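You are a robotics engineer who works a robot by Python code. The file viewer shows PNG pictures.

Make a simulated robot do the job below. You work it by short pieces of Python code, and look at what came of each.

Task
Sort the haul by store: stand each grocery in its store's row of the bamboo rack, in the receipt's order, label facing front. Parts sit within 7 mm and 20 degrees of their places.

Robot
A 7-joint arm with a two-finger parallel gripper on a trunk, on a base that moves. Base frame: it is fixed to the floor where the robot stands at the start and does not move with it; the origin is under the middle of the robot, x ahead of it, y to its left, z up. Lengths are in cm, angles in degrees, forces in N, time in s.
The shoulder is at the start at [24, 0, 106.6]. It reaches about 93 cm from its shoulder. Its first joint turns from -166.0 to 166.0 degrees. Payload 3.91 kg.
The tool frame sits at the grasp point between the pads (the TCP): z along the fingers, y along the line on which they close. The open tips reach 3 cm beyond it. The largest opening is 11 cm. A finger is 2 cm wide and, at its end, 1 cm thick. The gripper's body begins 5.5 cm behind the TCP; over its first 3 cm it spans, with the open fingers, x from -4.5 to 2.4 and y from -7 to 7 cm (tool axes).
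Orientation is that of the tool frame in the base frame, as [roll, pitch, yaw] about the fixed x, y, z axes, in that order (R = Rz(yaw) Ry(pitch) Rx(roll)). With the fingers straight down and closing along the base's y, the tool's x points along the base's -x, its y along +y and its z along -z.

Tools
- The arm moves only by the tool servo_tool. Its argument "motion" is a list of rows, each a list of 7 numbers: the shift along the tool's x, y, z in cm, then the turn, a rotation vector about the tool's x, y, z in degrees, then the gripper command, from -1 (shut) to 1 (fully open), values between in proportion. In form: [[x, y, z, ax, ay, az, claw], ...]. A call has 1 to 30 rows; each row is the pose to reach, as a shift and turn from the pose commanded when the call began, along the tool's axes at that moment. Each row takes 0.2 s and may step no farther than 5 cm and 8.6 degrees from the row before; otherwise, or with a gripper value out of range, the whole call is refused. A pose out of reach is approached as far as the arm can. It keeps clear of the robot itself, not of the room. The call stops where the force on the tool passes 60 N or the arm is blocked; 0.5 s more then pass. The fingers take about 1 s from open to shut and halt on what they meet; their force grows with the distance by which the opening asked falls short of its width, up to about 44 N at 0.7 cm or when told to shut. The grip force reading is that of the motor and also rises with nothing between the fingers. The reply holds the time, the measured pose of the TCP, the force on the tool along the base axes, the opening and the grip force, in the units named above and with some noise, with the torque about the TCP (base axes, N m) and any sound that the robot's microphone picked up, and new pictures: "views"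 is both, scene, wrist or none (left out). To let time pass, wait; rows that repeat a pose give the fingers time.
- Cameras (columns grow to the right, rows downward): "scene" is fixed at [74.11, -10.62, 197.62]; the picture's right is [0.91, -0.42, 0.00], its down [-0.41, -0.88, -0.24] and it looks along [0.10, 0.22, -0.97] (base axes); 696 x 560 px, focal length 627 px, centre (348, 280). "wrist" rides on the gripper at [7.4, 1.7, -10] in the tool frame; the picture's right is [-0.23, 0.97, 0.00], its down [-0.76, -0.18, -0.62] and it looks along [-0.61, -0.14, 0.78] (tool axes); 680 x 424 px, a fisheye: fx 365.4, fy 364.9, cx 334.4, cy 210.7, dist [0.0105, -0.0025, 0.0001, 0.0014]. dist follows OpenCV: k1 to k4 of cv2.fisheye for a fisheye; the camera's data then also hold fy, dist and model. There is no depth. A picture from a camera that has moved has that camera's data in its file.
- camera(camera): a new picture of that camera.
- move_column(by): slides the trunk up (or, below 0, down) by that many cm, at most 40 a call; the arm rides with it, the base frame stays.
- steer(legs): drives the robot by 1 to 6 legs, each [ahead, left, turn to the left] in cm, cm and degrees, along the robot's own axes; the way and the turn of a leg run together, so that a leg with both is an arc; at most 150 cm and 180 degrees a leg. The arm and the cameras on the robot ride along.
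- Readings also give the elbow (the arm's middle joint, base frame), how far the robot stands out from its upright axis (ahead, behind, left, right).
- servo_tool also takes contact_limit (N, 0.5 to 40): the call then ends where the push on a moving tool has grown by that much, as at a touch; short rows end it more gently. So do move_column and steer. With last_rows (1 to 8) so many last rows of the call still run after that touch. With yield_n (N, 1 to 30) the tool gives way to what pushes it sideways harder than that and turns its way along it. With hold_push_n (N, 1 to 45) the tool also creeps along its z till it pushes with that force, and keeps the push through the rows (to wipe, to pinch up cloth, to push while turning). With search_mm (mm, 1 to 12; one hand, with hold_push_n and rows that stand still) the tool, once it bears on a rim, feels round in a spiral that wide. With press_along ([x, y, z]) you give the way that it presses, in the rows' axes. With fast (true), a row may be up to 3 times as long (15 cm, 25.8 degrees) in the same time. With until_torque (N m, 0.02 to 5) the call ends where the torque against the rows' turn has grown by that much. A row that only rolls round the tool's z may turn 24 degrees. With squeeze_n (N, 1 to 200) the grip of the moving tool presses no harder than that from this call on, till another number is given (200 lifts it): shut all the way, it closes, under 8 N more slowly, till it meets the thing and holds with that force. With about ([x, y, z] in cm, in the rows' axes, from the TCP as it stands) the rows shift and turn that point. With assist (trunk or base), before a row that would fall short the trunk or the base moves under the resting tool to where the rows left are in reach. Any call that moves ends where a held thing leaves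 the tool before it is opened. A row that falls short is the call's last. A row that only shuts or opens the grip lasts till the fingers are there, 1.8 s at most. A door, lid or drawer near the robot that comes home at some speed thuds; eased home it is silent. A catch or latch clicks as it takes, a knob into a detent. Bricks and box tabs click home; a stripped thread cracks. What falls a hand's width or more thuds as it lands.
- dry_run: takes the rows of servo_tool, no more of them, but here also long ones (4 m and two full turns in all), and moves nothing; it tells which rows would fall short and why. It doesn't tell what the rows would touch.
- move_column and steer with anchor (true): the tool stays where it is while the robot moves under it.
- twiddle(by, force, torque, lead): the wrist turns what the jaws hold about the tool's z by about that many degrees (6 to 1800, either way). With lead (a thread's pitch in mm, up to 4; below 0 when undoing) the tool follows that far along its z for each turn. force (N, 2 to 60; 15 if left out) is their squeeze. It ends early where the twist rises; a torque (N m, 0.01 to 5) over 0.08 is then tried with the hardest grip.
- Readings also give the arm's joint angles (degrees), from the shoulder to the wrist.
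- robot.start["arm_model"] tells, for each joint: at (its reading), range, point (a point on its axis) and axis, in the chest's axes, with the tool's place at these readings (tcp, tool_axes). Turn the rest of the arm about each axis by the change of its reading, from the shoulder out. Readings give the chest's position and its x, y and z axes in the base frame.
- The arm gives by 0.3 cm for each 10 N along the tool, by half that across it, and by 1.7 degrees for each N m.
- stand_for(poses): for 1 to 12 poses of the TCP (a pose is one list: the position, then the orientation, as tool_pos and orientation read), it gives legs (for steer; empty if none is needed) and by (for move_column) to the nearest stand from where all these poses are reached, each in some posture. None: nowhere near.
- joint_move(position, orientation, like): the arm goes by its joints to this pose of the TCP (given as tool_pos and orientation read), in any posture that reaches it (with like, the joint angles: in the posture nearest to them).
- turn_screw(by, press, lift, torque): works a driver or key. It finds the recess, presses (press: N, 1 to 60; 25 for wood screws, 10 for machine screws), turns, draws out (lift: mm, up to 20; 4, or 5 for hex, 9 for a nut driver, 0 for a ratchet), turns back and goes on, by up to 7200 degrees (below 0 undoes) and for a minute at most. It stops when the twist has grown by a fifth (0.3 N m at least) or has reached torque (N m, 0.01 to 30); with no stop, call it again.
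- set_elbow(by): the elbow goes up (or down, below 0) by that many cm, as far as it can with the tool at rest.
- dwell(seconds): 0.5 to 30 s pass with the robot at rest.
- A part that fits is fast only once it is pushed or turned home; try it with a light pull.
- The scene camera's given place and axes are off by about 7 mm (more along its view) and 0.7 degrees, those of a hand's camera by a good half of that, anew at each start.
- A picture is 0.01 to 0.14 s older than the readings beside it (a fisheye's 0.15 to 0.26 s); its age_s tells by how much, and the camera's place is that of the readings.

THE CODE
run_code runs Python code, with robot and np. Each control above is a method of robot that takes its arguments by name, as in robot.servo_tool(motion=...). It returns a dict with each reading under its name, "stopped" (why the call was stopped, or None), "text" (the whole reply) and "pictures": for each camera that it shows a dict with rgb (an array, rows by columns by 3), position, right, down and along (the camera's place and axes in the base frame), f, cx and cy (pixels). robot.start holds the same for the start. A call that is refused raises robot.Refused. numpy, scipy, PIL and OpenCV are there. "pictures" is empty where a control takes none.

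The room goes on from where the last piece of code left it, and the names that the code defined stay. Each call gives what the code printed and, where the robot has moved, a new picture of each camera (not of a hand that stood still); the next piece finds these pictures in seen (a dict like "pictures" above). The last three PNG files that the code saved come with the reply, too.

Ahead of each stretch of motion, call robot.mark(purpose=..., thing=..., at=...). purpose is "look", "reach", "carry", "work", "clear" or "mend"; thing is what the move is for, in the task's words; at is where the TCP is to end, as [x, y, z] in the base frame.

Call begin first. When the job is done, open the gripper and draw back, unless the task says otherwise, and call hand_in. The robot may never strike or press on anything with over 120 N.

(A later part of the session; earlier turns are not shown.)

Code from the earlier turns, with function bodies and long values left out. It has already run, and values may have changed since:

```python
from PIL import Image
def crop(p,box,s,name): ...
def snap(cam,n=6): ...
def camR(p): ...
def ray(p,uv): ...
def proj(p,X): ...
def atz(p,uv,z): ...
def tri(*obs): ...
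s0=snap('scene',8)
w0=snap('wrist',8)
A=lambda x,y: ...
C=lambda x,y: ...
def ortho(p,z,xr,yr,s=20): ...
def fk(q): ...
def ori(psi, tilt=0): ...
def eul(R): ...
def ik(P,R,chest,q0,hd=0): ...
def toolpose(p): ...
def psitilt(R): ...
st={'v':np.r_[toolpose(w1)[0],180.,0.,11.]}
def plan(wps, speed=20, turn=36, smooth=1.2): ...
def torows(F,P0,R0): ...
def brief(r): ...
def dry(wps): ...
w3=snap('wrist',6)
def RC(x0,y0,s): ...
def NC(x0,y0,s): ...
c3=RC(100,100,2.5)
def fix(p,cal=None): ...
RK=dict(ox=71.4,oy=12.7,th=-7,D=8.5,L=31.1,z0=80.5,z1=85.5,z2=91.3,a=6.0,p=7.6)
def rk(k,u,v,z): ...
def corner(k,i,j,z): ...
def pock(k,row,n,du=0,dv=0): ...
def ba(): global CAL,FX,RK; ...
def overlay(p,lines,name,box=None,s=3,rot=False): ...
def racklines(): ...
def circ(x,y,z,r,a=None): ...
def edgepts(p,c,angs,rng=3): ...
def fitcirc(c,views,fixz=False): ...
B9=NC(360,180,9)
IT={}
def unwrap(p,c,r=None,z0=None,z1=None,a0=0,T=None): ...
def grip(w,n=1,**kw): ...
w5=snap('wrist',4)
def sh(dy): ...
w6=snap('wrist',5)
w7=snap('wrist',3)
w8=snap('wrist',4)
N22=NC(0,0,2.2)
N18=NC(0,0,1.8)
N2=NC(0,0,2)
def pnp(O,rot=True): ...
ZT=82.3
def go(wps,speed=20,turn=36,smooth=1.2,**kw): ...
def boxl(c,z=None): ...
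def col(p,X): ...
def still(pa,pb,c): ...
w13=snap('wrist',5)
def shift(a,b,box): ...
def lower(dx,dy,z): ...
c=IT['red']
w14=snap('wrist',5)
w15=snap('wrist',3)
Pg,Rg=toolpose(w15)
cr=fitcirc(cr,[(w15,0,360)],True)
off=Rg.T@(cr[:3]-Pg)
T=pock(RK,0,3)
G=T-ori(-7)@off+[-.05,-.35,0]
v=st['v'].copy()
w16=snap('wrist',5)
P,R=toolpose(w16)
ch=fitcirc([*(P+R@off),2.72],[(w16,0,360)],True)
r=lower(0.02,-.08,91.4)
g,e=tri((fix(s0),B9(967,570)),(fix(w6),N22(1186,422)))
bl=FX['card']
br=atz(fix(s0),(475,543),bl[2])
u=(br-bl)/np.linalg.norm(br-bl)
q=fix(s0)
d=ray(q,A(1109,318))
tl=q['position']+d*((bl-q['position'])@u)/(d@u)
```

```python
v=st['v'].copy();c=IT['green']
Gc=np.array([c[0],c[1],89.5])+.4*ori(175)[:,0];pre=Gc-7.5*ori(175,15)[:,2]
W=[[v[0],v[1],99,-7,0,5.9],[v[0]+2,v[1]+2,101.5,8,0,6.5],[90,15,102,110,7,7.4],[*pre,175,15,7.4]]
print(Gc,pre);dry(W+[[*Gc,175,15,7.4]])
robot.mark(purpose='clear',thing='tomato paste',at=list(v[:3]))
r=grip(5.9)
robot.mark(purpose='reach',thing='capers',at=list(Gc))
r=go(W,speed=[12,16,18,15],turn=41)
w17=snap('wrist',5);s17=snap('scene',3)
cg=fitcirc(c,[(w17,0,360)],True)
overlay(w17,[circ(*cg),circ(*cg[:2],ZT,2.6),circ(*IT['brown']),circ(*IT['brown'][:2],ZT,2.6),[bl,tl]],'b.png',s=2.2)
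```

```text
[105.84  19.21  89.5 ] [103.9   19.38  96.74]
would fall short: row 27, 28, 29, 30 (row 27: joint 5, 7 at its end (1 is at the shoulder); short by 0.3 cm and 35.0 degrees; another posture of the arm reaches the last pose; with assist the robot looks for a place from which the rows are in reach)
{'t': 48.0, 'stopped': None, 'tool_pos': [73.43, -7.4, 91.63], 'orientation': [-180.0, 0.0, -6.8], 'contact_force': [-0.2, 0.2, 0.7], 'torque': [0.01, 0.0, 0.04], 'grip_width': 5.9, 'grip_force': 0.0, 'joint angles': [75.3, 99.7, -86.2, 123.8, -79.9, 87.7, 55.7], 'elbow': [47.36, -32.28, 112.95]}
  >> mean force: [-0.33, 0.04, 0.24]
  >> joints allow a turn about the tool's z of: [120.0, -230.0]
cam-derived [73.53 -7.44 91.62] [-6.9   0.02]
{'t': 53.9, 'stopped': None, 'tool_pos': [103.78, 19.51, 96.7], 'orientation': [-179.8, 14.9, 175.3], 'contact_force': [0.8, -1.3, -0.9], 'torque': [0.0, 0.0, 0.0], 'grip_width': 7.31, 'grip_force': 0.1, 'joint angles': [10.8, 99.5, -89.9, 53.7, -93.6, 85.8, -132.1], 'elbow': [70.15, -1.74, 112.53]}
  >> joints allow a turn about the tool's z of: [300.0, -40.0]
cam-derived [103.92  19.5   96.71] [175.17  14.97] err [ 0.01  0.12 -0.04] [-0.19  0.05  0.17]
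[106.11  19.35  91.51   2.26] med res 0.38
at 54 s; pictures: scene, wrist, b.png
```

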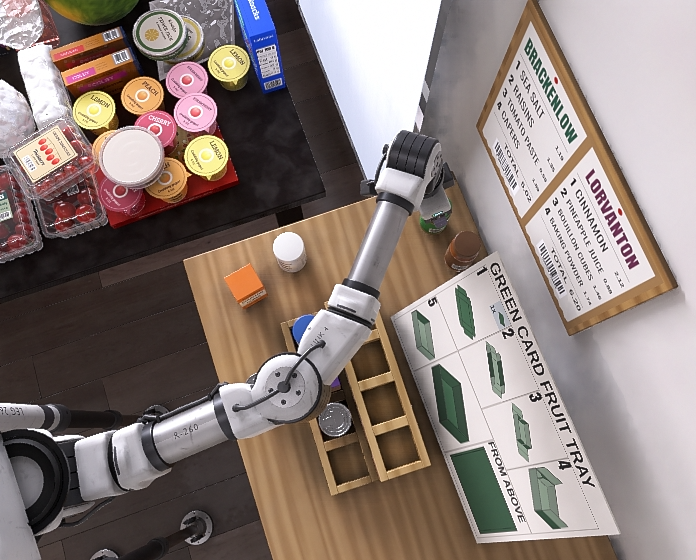

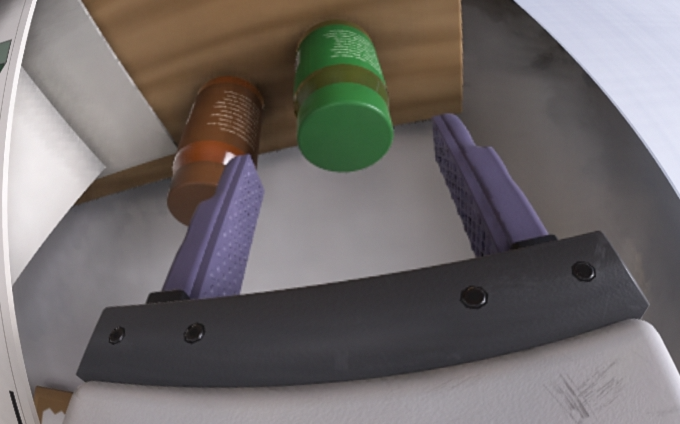

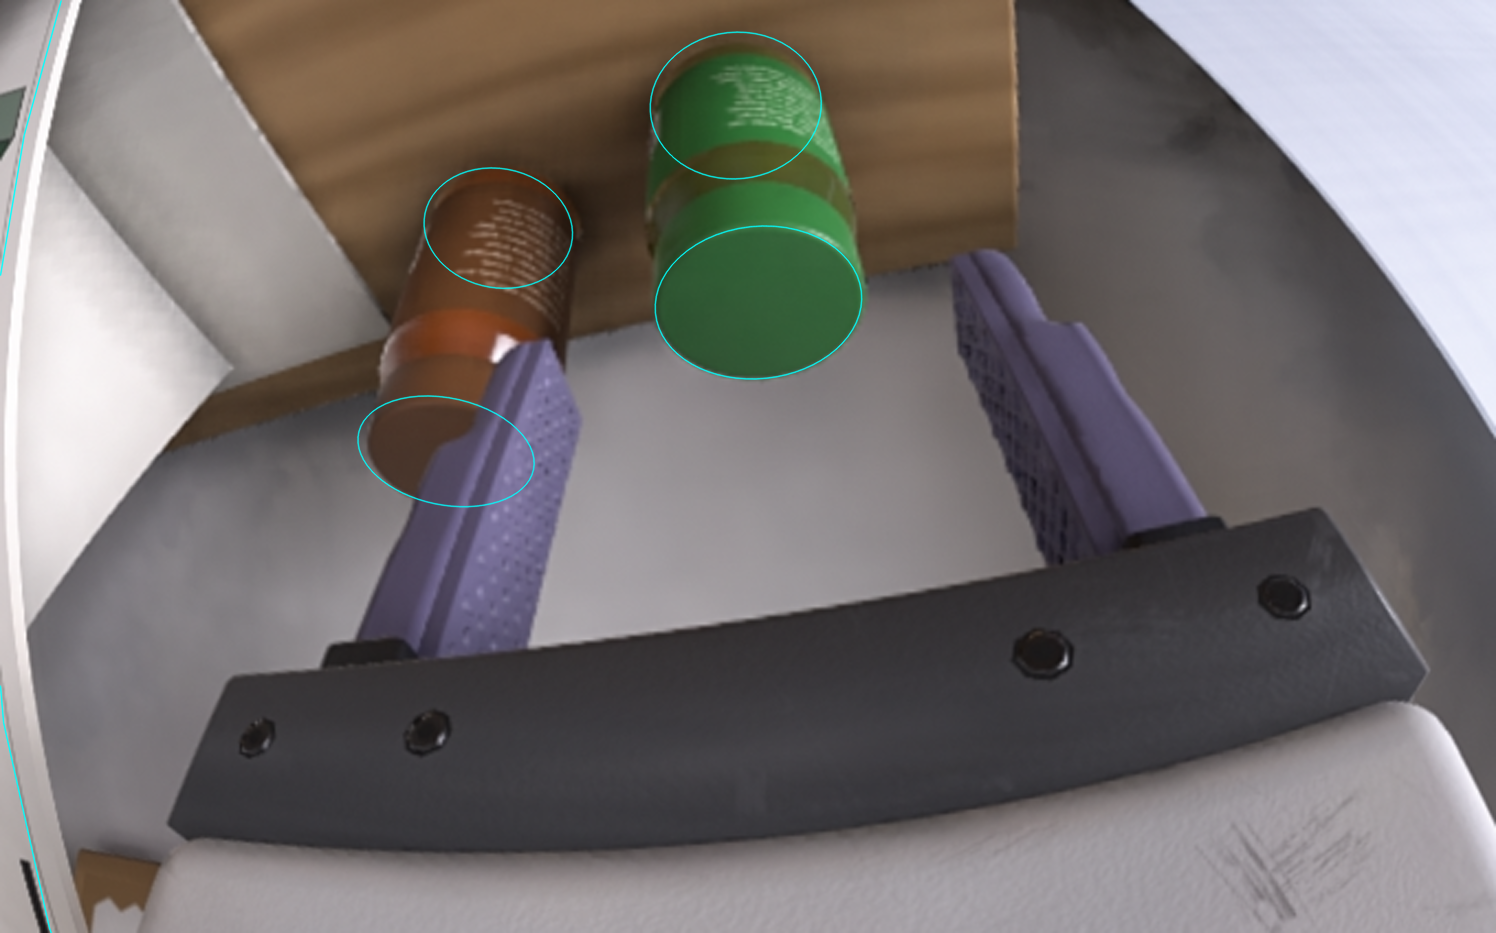

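```python
r=go([[105.8,19.27,89.4,175,15,7.2]],speed=10)
if still(w17,st['pic'],cg):
    r=grip(0,squeeze_n=30)
w18=snap('wrist',4);Pg,Rg=toolpose(w18)
cg2=fitcirc(cg,[(w18,0,360)],True);fitcirc(cg,[(w18,0,360),(w17,0,360)]);off=Rg.T@(cg2[:3]-Pg);print(off)
overlay(w18,[circ(*cg2),circ(*cg2[:2],ZT,2.6),circ(*IT['brown']),circ(*IT['brown'][:2],ZT,2.6),[bl,tl]],'b.png',s=2.2)
Image.fromarray(np.vstack([unwrap(w18,cg2,2.6)])).save('a.png')
```

```text
{'t': 55.8, 'stopped': None, 'tool_pos': [105.81, 19.3, 89.33], 'orientation': [-179.9, 15.1, 175.1], 'contact_force': [0.5, -0.4, 0.2], 'torque': [-0.01, -0.01, 0.01], 'grip_width': 7.31, 'grip_force': 0.1, 'joint angles': [8.2, 93.6, -92.9, 48.1, -96.1, 79.8, -134.3], 'elbow': [70.64, -0.55, 108.55]}
  >> joints allow a turn about the tool's z of: [310.0, -30.0]
cam-derived [105.8   19.38  89.27] [175.07  14.91] err [ 0.    0.11 -0.13] [-0.21  0.11  0.07]
colour change 0.153
[105.68  19.29  91.51   2.2 ] med res 0.77
[106.46  19.2   91.07   2.37] med res 1.11
[-0.47 -0.1  -2.2 ]
at 56 s; pictures: scene, wrist, b.png, a.png
```

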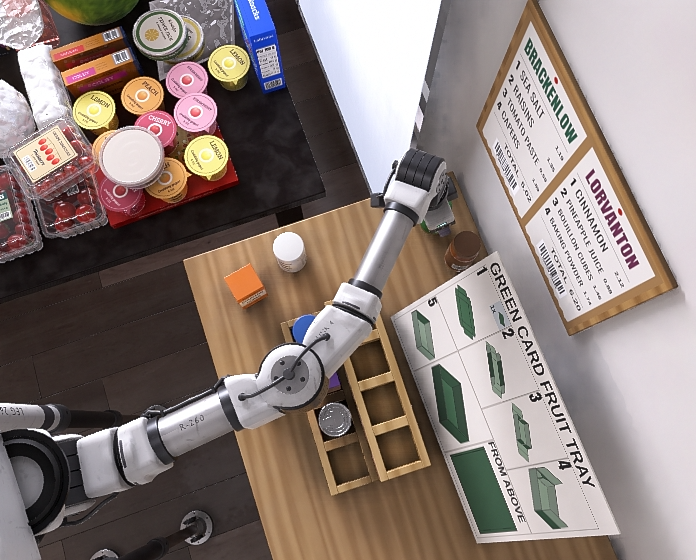

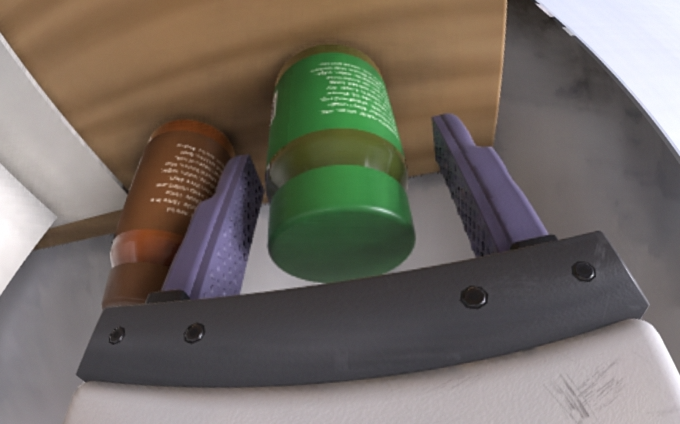

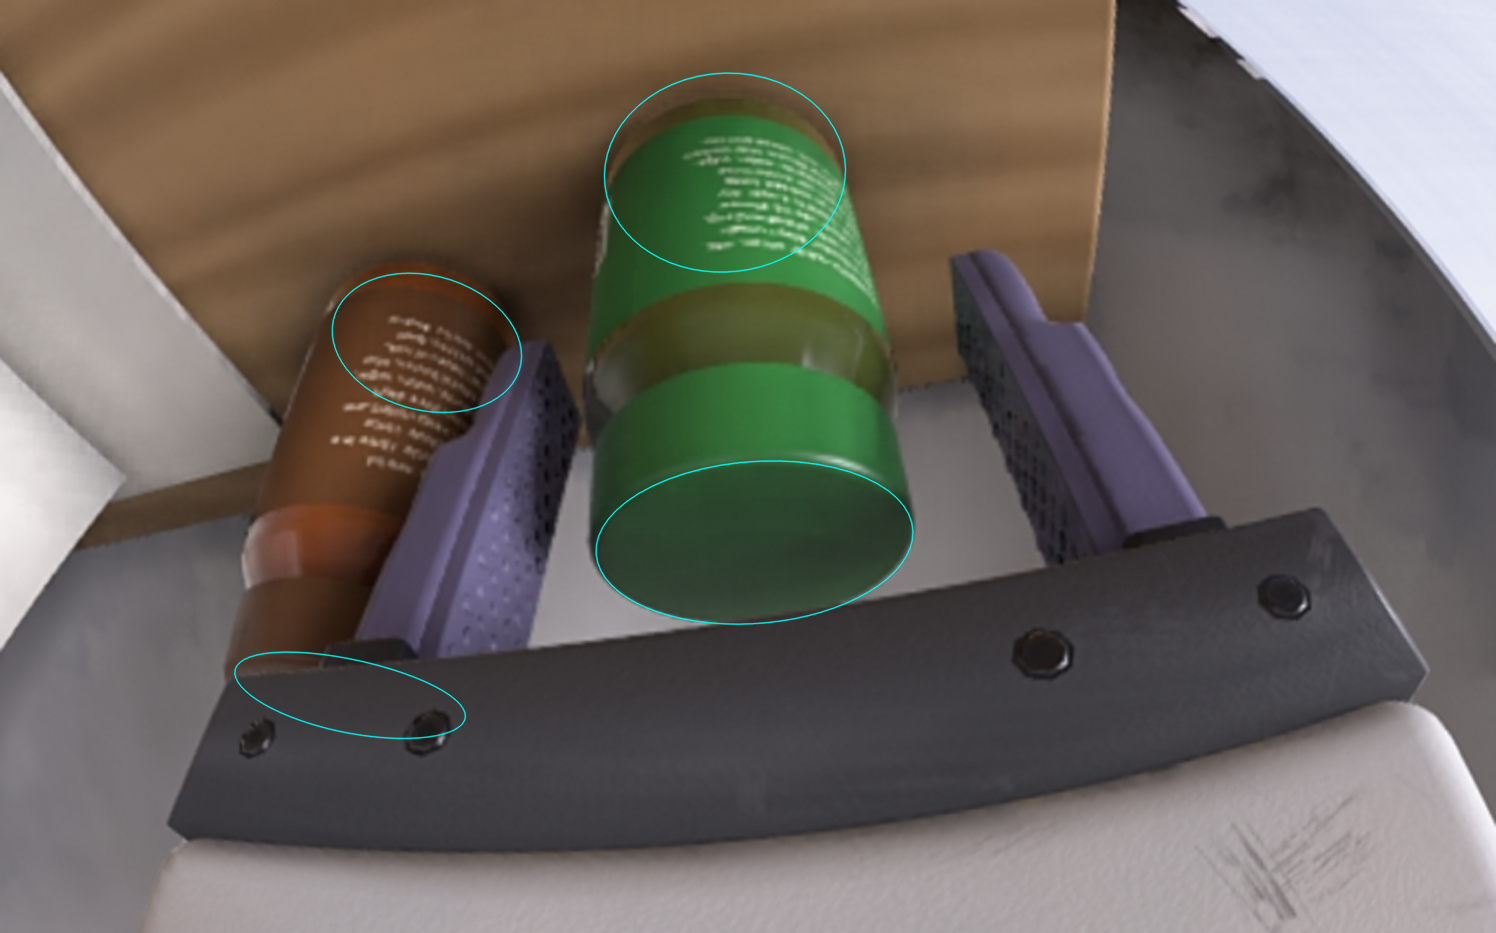

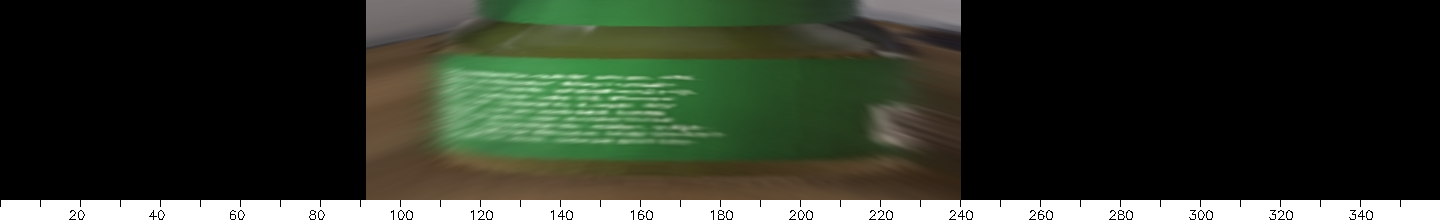

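```python
r=grip(0,squeeze_n=30)
w19=snap('wrist',4);Pg,Rg=toolpose(w19)
cg2=fitcirc([106.3,19.25,91.15,2.33],[(w19,0,360)],True);off=Rg.T@(cg2[:3]-Pg);print(off)
overlay(w19,[circ(*cg2),circ(*cg2[:2],ZT,2.65),circ(*cg2[:2],88.3,2.65)],'b.png',(200,10,520,300),s=3.5)
```

```text
{'t': 57.6, 'stopped': None, 'tool_pos': [105.81, 19.29, 89.35], 'orientation': [-179.9, 15.1, 175.1], 'contact_force': [-0.2, 0.4, 0.2], 'torque': [0.0, -0.04, 0.02], 'grip_width': 5.03, 'grip_force': 25.7, 'joint angles': [8.3, 93.7, -92.9, 48.2, -96.1, 79.7, -134.2], 'elbow': [70.64, -0.55, 108.55]}
  >> mean force: [-0.05, -0.11, 0.19]
  >> joints allow a turn about the tool's z of: [310.0, -30.0]
cam-derived [105.8   19.36  89.29] [175.07  14.99]
[106.26  19.39  91.15   2.36] med res 0.65
[-0.92  0.06 -1.68]
at 58 s; pictures: scene, wrist, b.png
```

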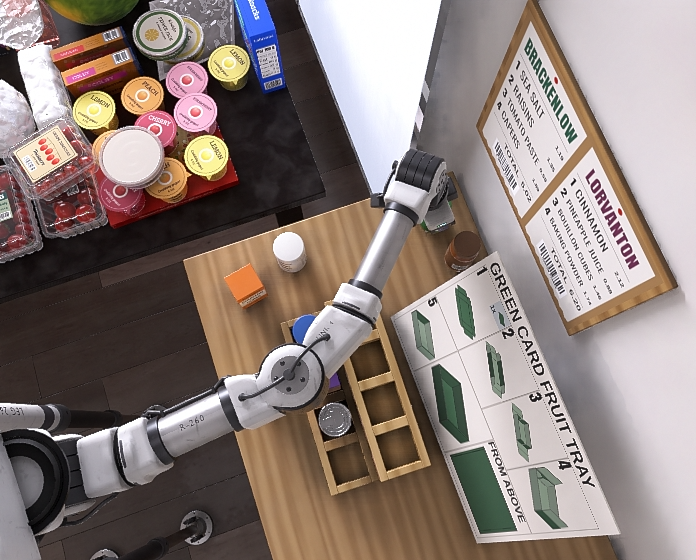

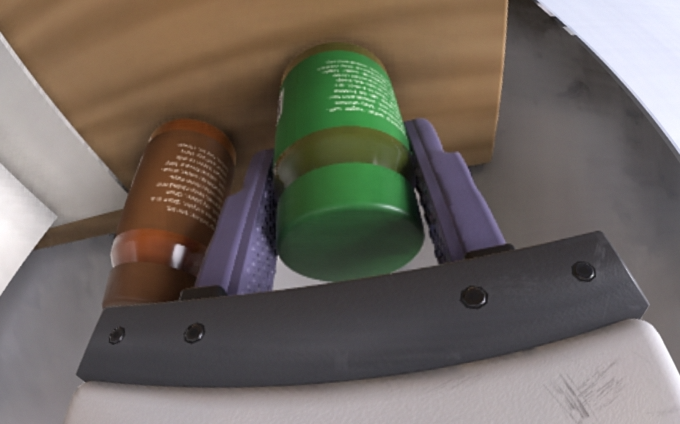

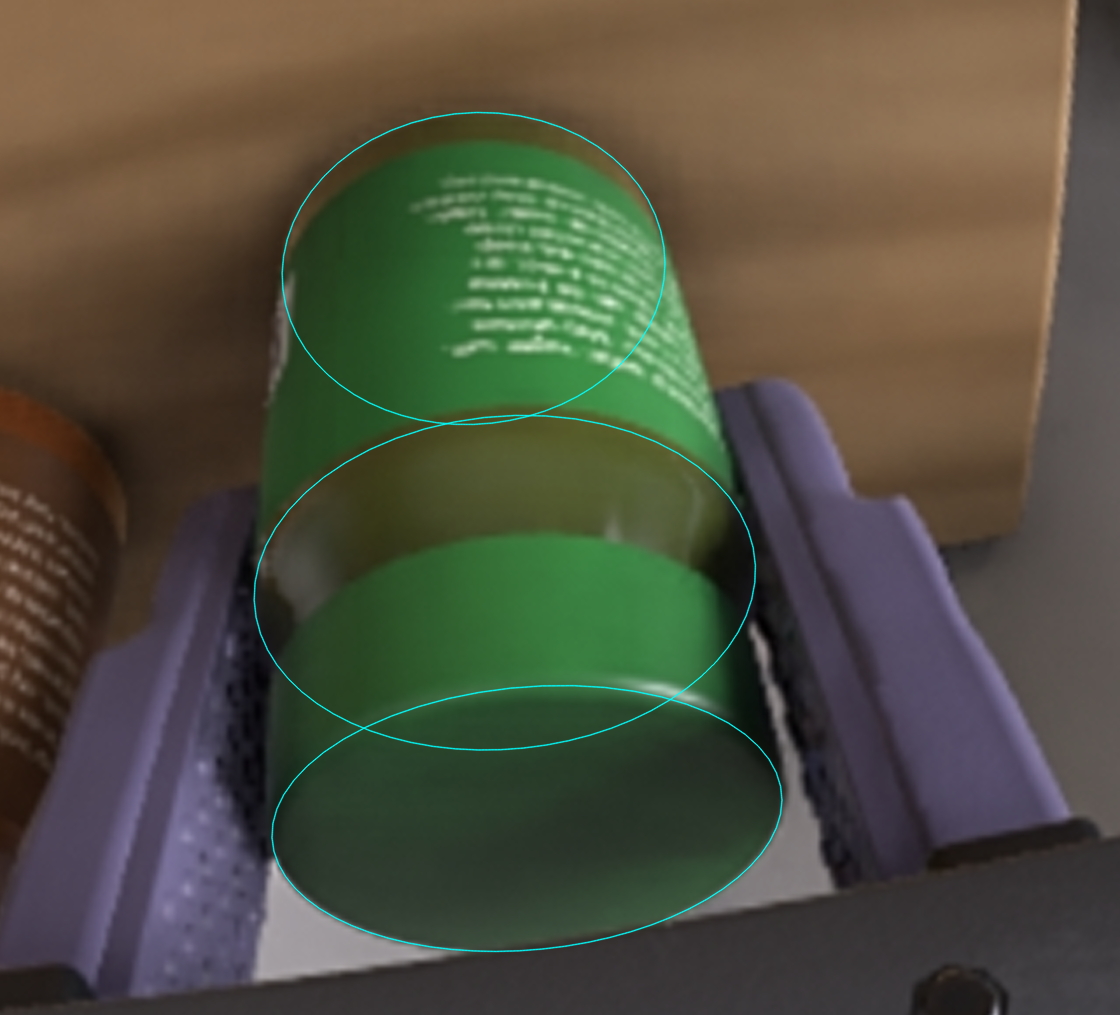

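```python
T=pock(RK,0,4);G=T-ori(-34,15)@off+[-.02,-.33,0];print(T,G)
robot.mark(purpose='carry',thing='capers',at=[G[0],G[1],90.9])
W=[[105,19.5,94,175,15,0],[92,15,103,120,15,0],[G[0]+1,G[1]+1.5,103,-22,15,0],[G[0],G[1],100,-34,15,0],[G[0],G[1],94.1,-34,15,0]]
sp=[12,16,16,12,11]
F=plan(W,sp,41);print(len(F),[(c[0,3],c[-1,3]) for c in np.array_split(F,int(np.ceil(len(F)/30)))]);assert len(F)>30
r=go(W,speed=sp,turn=41)
w20=snap('wrist',5);P,R=toolpose(w20)
ch=fitcirc([*(P+R@off),2.35],[(w20,0,360)],True);print(P+R@off)
overlay(w20,[circ(*ch),circ(*ch[:2],P[2]-Pg[2]+ZT,2.65)]+racklines(),'b.png',(60,0,600,300),s=2.8)
```

```text
[ 72.52 -14.77  85.93] [ 72.91 -15.3   84.07]
33 [(np.float64(174.99999999999991), np.float64(63.45046301093179)), (np.float64(55.37037725456673), np.float64(-34.0))]
{'t': 61.4, 'stopped': None, 'tool_pos': [84.71, 3.45, 102.86], 'orientation': [-179.9, 14.7, 63.4], 'contact_force': [-0.8, 0.4, -2.4], 'torque': [0.02, -0.02, 0.01], 'grip_width': 5.03, 'grip_force': 26.6, 'joint angles': [40.6, 109.0, -84.7, 91.4, -73.5, 108.9, -11.3], 'elbow': [62.75, -18.34, 118.84]}
  >> joints allow a turn about the tool's z of: [190.0, -160.0]
{'t': 65.1, 'stopped': None, 'tool_pos': [72.94, -15.21, 93.94], 'orientation': [-180.0, 15.2, -33.7], 'contact_force': [0.6, -0.6, -2.6], 'torque': [0.04, 0.02, -0.02], 'grip_width': 5.03, 'grip_force': 26.0, 'joint angles': [80.0, 106.8, -91.3, 109.3, -61.2, 90.5, 61.4], 'elbow': [44.31, -32.49, 116.93]}
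  >> joints allow a turn about the tool's z of: [50.0, -240.0]
cam-derived [ 72.96 -15.24  93.95] [-33.86  14.99] err [ 0.05  0.06 -0.15] [ 0.02 -0.03  0.14]
[ 72.49 -14.96  95.81   2.34] med res 0.59
[ 72.55 -15.04  95.81]
at 65 s; pictures: scene, wrist, b.png
```

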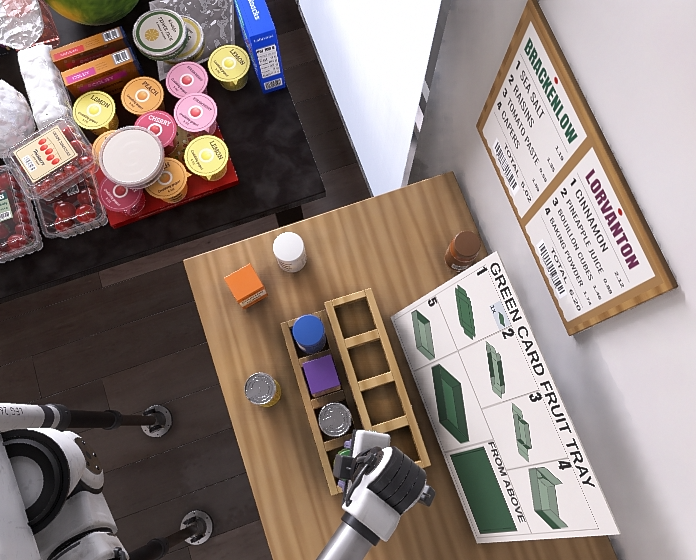

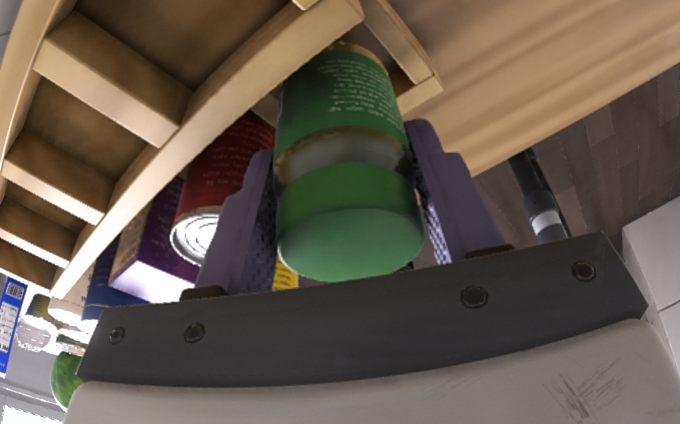

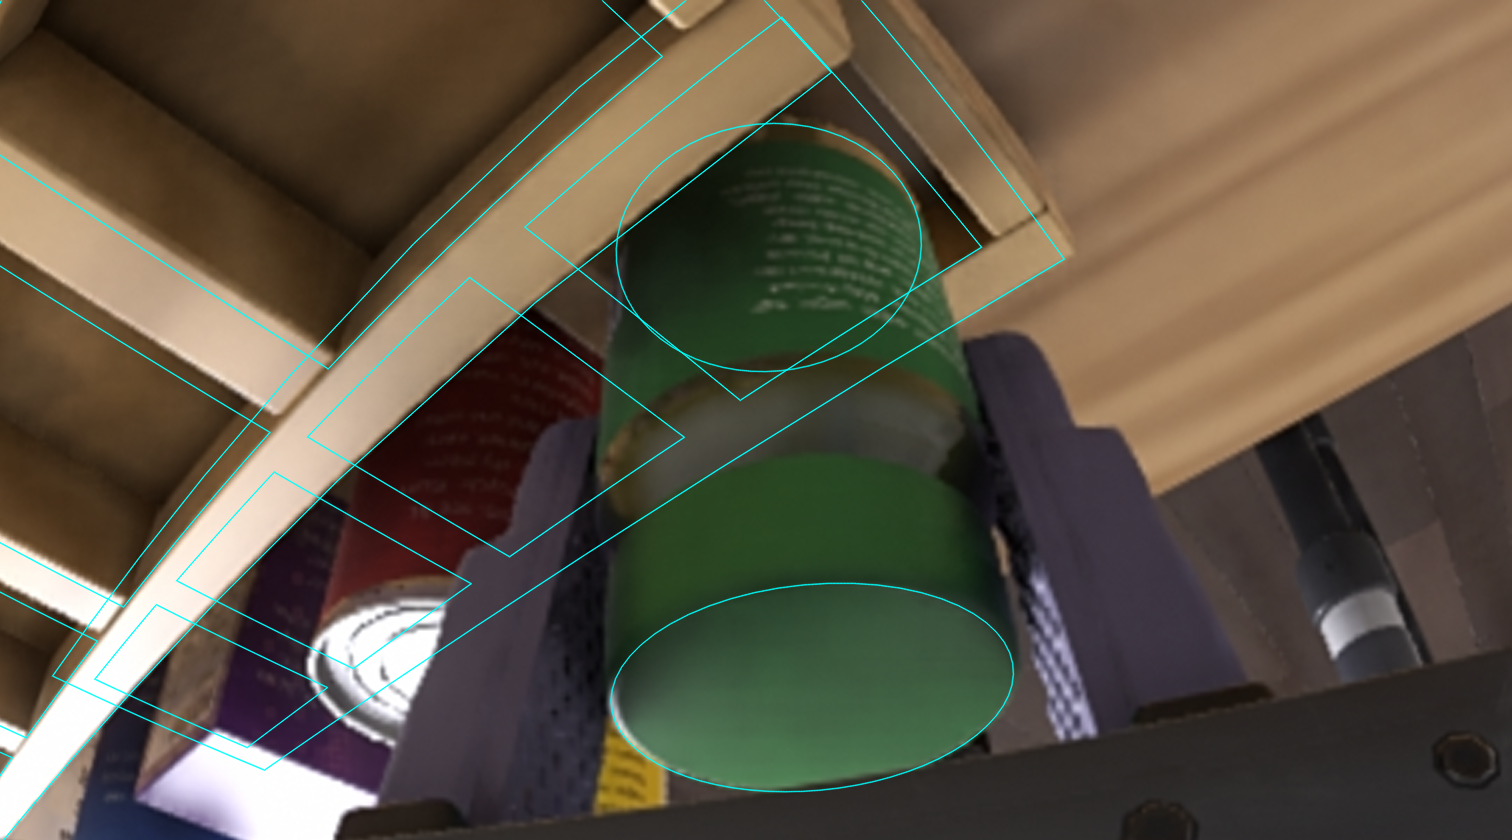

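```python
n=NC(60,0,2.8)
O20=[(w20,n(851,53),corner,(1,1,2)),(w20,n(1075,251),corner,(0,1,1)),(w20,n(997,238),pock,(0,4,-1,1)),(w20,n(680,30),pock,(1,4,-1,1)),(w20,n(342,354),pock,(1,4,-1,-1)),(w20,n(280,416),pock,(1,3,-1,1)),(w20,n(130,600),pock,(1,3,-1,-1))]
x=pnp(O20,False);d=(T+x[:3])[:2]-np.array([72.55,-15.02]);print(d)
assert np.abs(d).max()<.35
r=lower(d[0],d[1],90.6)
```

```text
rack shift [-0.01 -0.3  -0.05  0.    0.    0.  ] rms 0.81
[-0.04 -0.06]
{'t': 67.4, 'stopped': "stopped in row 9: the force on the tool changed by as much as was asked; the commanded pose now lies on the row's line, as far along as the tool got", 'tool_pos': [72.95, -15.25, 91.02], 'orientation': [-179.9, 15.1, -33.7], 'contact_force': [0.3, 0.8, -1.5], 'torque': [0.01, 0.02, 0.02], 'grip_width': 5.03, 'grip_force': 26.8, 'joint angles': [79.4, 104.8, -94.3, 109.8, -64.0, 88.1, 61.5], 'elbow': [44.91, -32.48, 115.5]}
  >> joints allow a turn about the tool's z of: [70.0, -240.0]
  >> stopped in row 9: the force on the tool changed by as much as was asked; the commanded pose now lies on the row's line, as far along as the tool got
cam-derived [ 73.03 -15.15  91.09] [-33.98  14.96] err [ 0.15  0.21 -0.  ] [ 0.01 -0.06  0.02]
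at 67 s; pictures: scene, wrist
```

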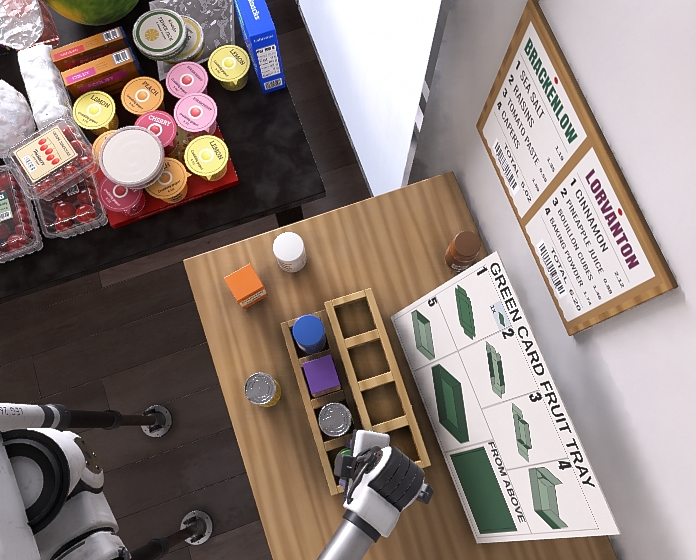

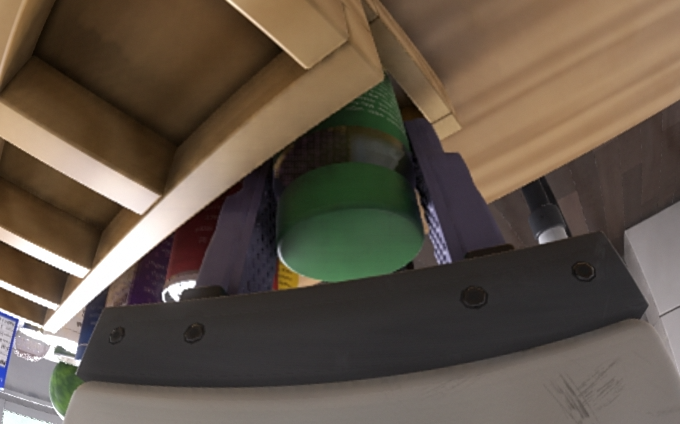

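```python
print('board corner',tri((fix(s0),(570,335)),(fix(w17),(36,387))))
IT['brown']=fitcirc([107.5,10.55,92.1,2.35],[(s0,-70,130),(w6,-30,70),(w17,175,300)])
cb=IT['brown']
gx=np.array([[x,y,z] for x in np.linspace(-4.5,2.4,8) for y in np.linspace(-7,7,15) for z in (-5.5,-7,-8.5,-10)]+[[x,s*y,z] for x in (-1,1) for s in (1,-1) for y in (3.6,5.1) for z in np.linspace(-5,3,5)]+[[6*np.cos(a),6*np.sin(a),z] for a in np.linspace(0,6.28,24) for z in np.linspace(-9,-26,10)])
card=np.array([bl+(tl-bl)*a+u*b for a in np.linspace(0,1,40) for b in np.linspace(0,8,9)])
from scipy.spatial import cKDTree
kd=cKDTree(card)
def wall(X): return (113.2+(X[:,1]-12)*.097-X[:,0]).min()
for ps in (120,130,140,150,160):
    o=[]
    for tt in (15,20,25,30,35):
        R=ori(ps,tt);G=np.array([cb[0],cb[1],90.0])+1.5*np.tan(np.radians(tt))*ori(ps)[:,0]
        X=np.concatenate([gx@R.T+G-k*R[:,2] for k in (0,2,4,6,8)])
        o.append((tt,round(float(wall(X)),1),round(float(kd.query(X)[0].min()),1)))
    print(ps,o)
ch_=np.array(r['chest position'])
for P_,a,t,q7 in [([107,11,90],138,30,-90),([84.3,6.1,97.5],-54,30,100),([84.3,6.1,104],-54,30,100),([88,10,103],10,30,40),([92,14,102],50,30,0),([96,16,98],90,30,-40)]:
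    print(a,*ik(P_,ori(a,t),ch_,np.array([30,105,-88,80,-75,95,q7])))
```

```text
board corner (array([112.06, -11.3 , 102.22]), [0.3, 0.3])
[107.6   10.47  92.14   2.19] med res 0.48
120 [(15, -1.7, 1.6), (20, -1.3, 2.2), (25, -0.9, 2.7), (30, -0.4, 3.1), (35, 0.0, 3.4)]
130 [(15, -1.3, 1.0), (20, -0.8, 1.6), (25, -0.2, 2.1), (30, 0.3, 2.5), (35, 0.8, 2.8)]
140 [(15, -0.6, 0.5), (20, -0.0, 1.0), (25, 0.6, 1.5), (30, 1.2, 1.8), (35, 1.3, 2.1)]
150 [(15, 0.2, 0.4), (20, 0.9, 0.6), (25, 1.6, 0.9), (30, 2.0, 1.2), (35, 2.0, 1.4)]
160 [(15, 1.2, 0.2), (20, 1.9, 0.2), (25, 2.7, 0.3), (30, 2.7, 0.5), (35, 2.7, 0.7)]
138 [  13.02   95.72  -98.67   55.7  -110.4    83.6   -93.31] 0.000496922114578975
-54 [ 48.2   99.56 -87.09  88.41 -50.62  90.35  95.66] 0.0011226767837148335
-54 [ 47.28 103.71 -82.31  84.9  -46.77  95.72  97.42] 0.001944615027860242
10 [  18.85  115.76 -111.13   59.68  -44.03  113.55   27.32] 0.008439068014523017
50 [   2.61  115.43 -122.63   48.31  -57.1   114.64  -14.83] 0.008781839266568283
90 [   3.19  110.7  -113.79   55.44  -80.51  105.22  -45.56] 0.0034462222628434246
at 67 s; pictures: none, as the robot has not moved
```

```python
cardall=cKDTree(np.array([bl+(tl-bl)*a+u*b for a in np.linspace(0,1,50) for b in np.linspace(0,42,60)]))
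gx2=np.vstack([gx,[[x,y,z] for x in (5,10.5) for y in (-1.5,4.5) for z in (-8,-14)]])
def clear(W,sp=15,turn=41):
    F=plan(W,sp,turn);X=np.concatenate([gx2@ori(f[3],f[4]).T+f[:3] for f in F])
    o=(round(float(wall(X)),1),round(float(cardall.query(X)[0].min()),1));print('rows',len(F),'wall,card',o);return min(o)
v=st['v'].copy();PS,TL=146,26
Gc=np.array([cb[0],cb[1]+.1,89.8])+.75*ori(PS)[:,0];pre=Gc-7.5*ori(PS,TL)[:,2]
up=v[:3]-8*ori(-34,15)[:,2]*[.4,.4,1]
W=[[*up,-34,15,5.8],[up[0]+2,up[1]+3,102,-18,12,6.5],[95,15,101.5,122,20,7.4],[*pre,PS,TL,7.4]]
sp=[12,16,18,12]
assert clear(W,sp)>1 and len(plan(W,sp,41))>30
clear(W+[[*Gc,PS,TL,7.2]])
robot.mark(purpose='clear',thing='capers',at=list(v[:3]))
r=grip(5.8)
robot.mark(purpose='reach',thing='cinnamon',at=list(Gc))
r=go(W,speed=sp,turn=41)
w21=snap('wrist',5);s21=snap('scene',3)
cg=fitcirc(cb,[(w21,0,360)],True);cg_=fitcirc(cb,[(w21,0,360),(s0,-70,130)])
overlay(w21,[circ(*cg),circ(*cg[:2],ZT,2.65),[bl,tl]],'b.png',s=2.2);crop(s21,(380,150,540,300),7,'a.png')
```

```text
rows 30 wall,card (4.2, 1.7)
Traceback (most recent call last):
  File "code37", line 11, in <module>
    assert clear(W,sp)>1 and len(plan(W,sp,41))>30
           ^^^^^^^^^^^^^^^^^^^^^^^^^^^^^^^^^^^^^^^
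AssertionError
at 67 s; pictures: none, as the robot has not moved
```

```python
robot.mark(purpose='clear',thing='capers',at=list(W[1][:3]))
r=grip(5.8)
r=go(W[:2],speed=sp[:2],turn=41)
robot.mark(purpose='reach',thing='cinnamon',at=list(Gc))
t=robot.dry_run(motion=torows(plan(W[2:],sp[2:],41),st['P'],st['R']))['text'];print(t)
assert t.startswith('every')
r=go(W[2:],speed=sp[2:],turn=41)
w21=snap('wrist',5);s21=snap('scene',3)
cg=fitcirc(cb,[(w21,0,360)],True);cg_=fitcirc(cb,[(w21,0,360),(s0,-70,130)])
overlay(w21,[circ(*cg),circ(*cg[:2],ZT,2.65),[bl,tl]],'b.png',s=2.2);crop(s21,(380,150,540,300),7,'a.png')
```

```text
{'t': 68.4, 'stopped': None, 'tool_pos': [73.02, -15.21, 91.0], 'orientation': [-179.9, 15.2, -33.7], 'contact_force': [0.1, -0.3, 0.5], 'torque': [0.0, -0.01, 0.01], 'grip_width': 5.8, 'grip_force': 0.1, 'joint angles': [79.4, 104.8, -94.3, 110.0, -64.0, 88.0, 61.6], 'elbow': [44.72, -32.46, 115.59]}
  >> mean force: [0.06, 0.02, -0.82]
  >> joints allow a turn about the tool's z of: [70.0, -240.0]
cam-derived [ 73.   -15.21  90.97] [-33.85  14.98]
{'t': 70.3, 'stopped': None, 'tool_pos': [75.69, -12.7, 101.82], 'orientation': [-179.8, 11.9, -17.9], 'contact_force': [0.6, 1.0, 0.0], 'torque': [0.0, -0.01, -0.02], 'grip_width': 6.41, 'grip_force': 0.0, 'joint angles': [74.0, 111.8, -83.9, 103.9, -58.3, 98.0, 49.8], 'elbow': [47.44, -29.86, 120.29]}
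  >> joints allow a turn about the tool's z of: [30.0, -230.0]
cam-derived [ 75.61 -12.71 101.83] [-17.98  11.83] err [ 0.05  0.11 -0.17] [ 0.04 -0.19  0.02]
every row is in reach
{'t': 75.6, 'stopped': None, 'tool_pos': [104.3, 12.95, 96.37], 'orientation': [179.9, 26.1, 145.9], 'contact_force': [-0.6, 0.6, 0.2], 'torque': [0.02, 0.02, 0.0], 'grip_width': 7.32, 'grip_force': 0.0, 'joint angles': [16.7, 102.9, -97.2, 63.5, -101.1, 85.2, -98.6], 'elbow': [69.03, -5.79, 114.45]}
  >> joints allow a turn about the tool's z of: [280.0, -70.0]
cam-derived [104.32  12.89  96.5 ] [145.92  26.25] err [ 0.07  0.07 -0.04] [-0.19 -0.17 -0.08]
[107.57  10.37  92.14   2.36] med res 0.46
[107.58  10.36  92.13   2.36] med res 0.61
at 76 s; pictures: scene, wrist, b.png, a.png
```

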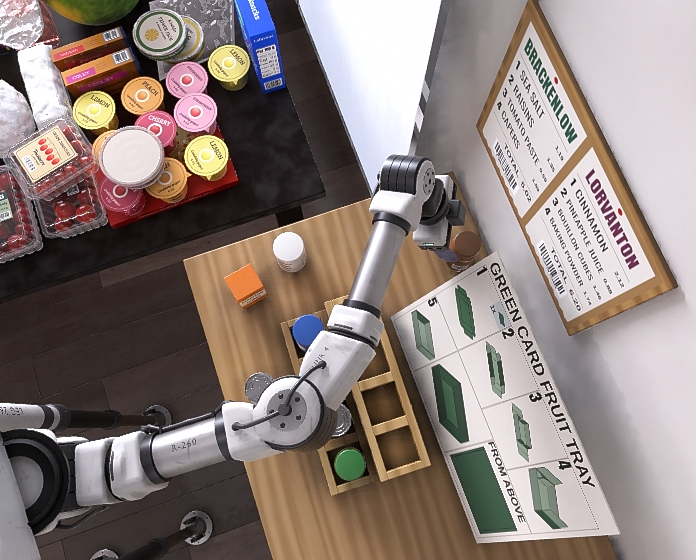

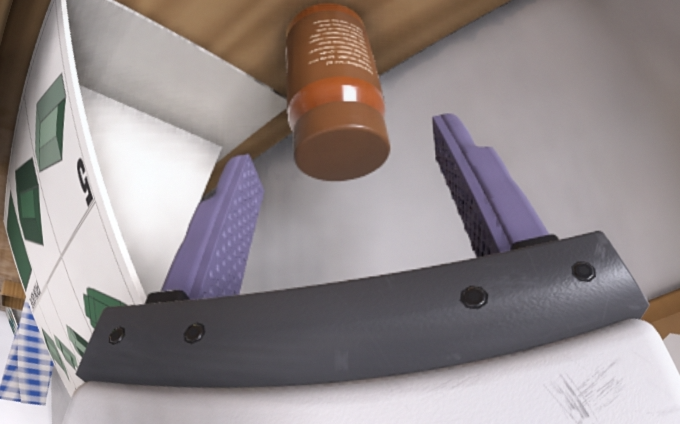

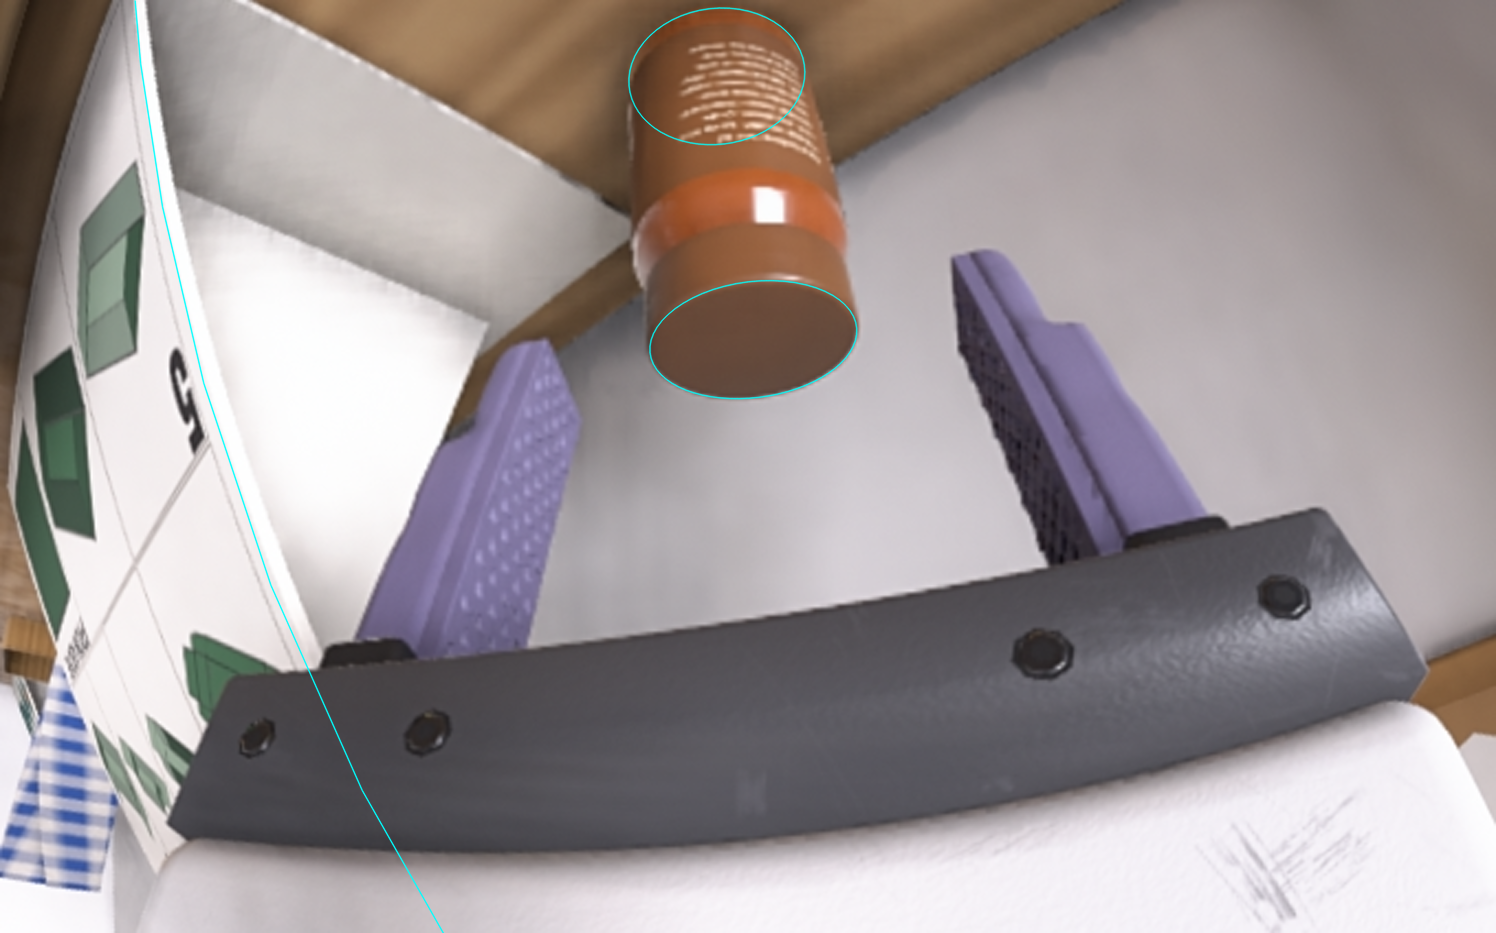

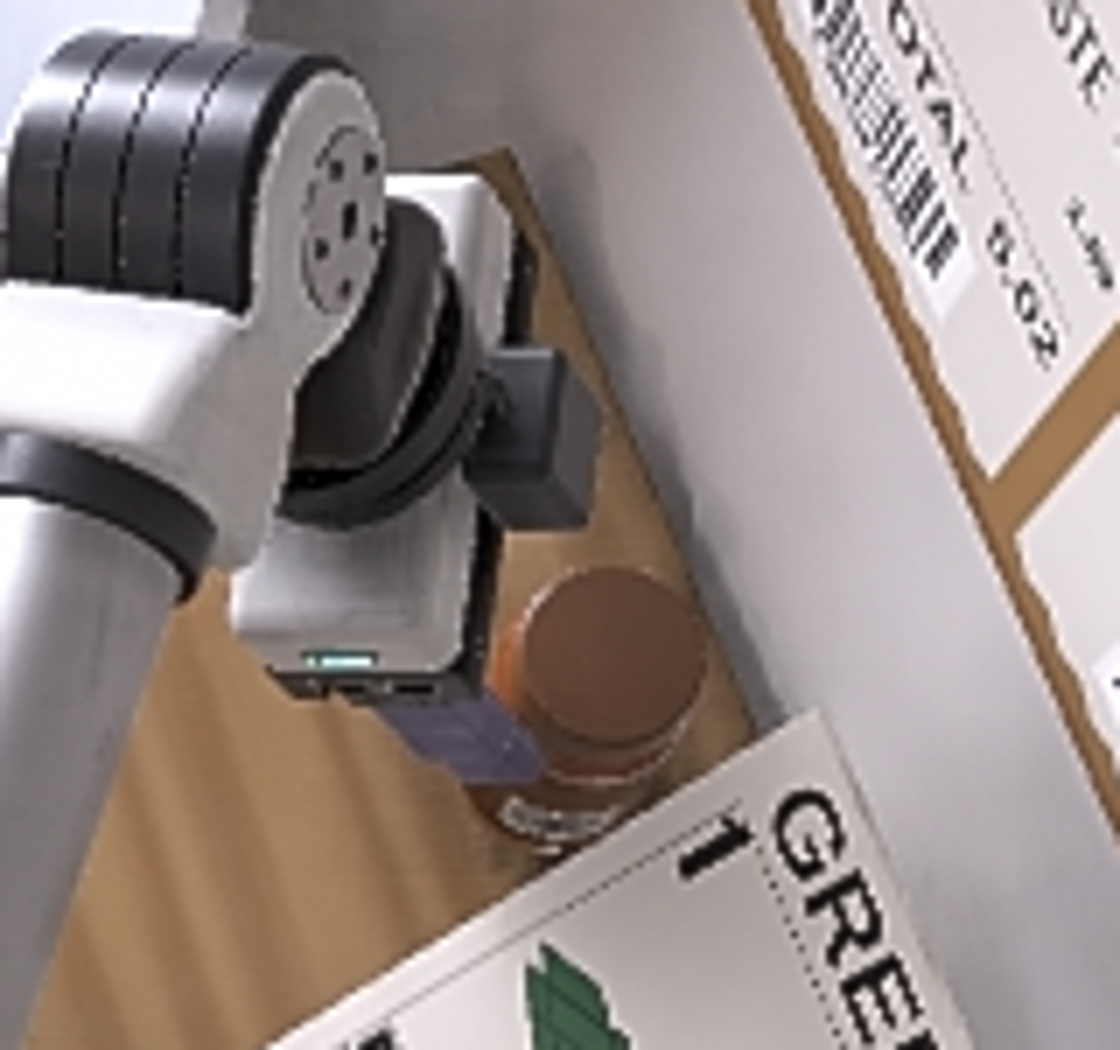

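```python
Gc=np.array([107.55,10.34,89.9])+.75*ori(PS)[:,0]
r=go([[*Gc,PS,TL,7.1]],speed=7)
c_=fitcirc(cg,[(st['pic'],60,230)],True)
cc=col(st['pic'],circ(cg[0],cg[1],91.2,2.35,np.array([110,135,160])));print(cc)
assert not r['stopped'] and np.linalg.norm(c_[:2]-cg[:2])<.8 and np.all(cc[:,0]>1.25*cc[:,1])
r=grip(0,squeeze_n=30)
w22=snap('wrist',4);Pg,Rg=toolpose(w22)
cg2=cg.copy();off=Rg.T@(cg2[:3]-Pg);print(off)
overlay(w22,[circ(*cg2),circ(*cg2[:2],ZT,2.65)],'b.png',(200,10,520,320),s=3)
Image.fromarray(np.vstack([unwrap(w22,cg2,2.62),unwrap(w21,cg2,2.62),unwrap(w8,cg2,2.62),unwrap(w18,cg2+[0,.15,0,0],2.62)])).save('a.png')
```

```text
{'t': 77.4, 'stopped': None, 'tool_pos': [107.16, 11.05, 89.87], 'orientation': [179.9, 26.0, 145.9], 'contact_force': [0.5, 0.1, -0.1], 'torque': [0.01, 0.03, 0.01], 'grip_width': 7.04, 'grip_force': 0.0, 'joint angles': [15.1, 97.2, -100.5, 57.0, -103.9, 79.1, -101.4], 'elbow': [69.96, -4.85, 110.57]}
  >> joints allow a turn about the tool's z of: [280.0, -70.0]
cam-derived [106.91  11.06  89.74] [145.8   26.05] err [-0.02  0.3  -0.16] [ 0.   -0.07 -0.2 ]
[107.18  10.8   92.14   2.25] med res 1.2
[[137.56  95.    73.56]
 [132.33  87.44  61.67]
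 [115.78  75.11  49.44]]
{'t': 78.6, 'stopped': None, 'tool_pos': [107.17, 11.0, 89.86], 'orientation': [179.9, 26.1, 145.9], 'contact_force': [0.0, -1.0, -0.4], 'torque': [-0.02, -0.02, -0.04], 'grip_width': 5.1, 'grip_force': 30.4, 'joint angles': [15.1, 97.2, -100.5, 57.0, -103.9, 79.1, -101.5], 'elbow': [69.96, -4.85, 110.57]}
  >> mean force: [-0.07, -0.07, 0.46]
  >> joints allow a turn about the tool's z of: [280.0, -70.0]
cam-derived [106.92  11.01  89.74] [145.79  26.06]
[-1.86 -0.17 -1.76]
at 79 s; pictures: scene, wrist, b.png, a.png
```

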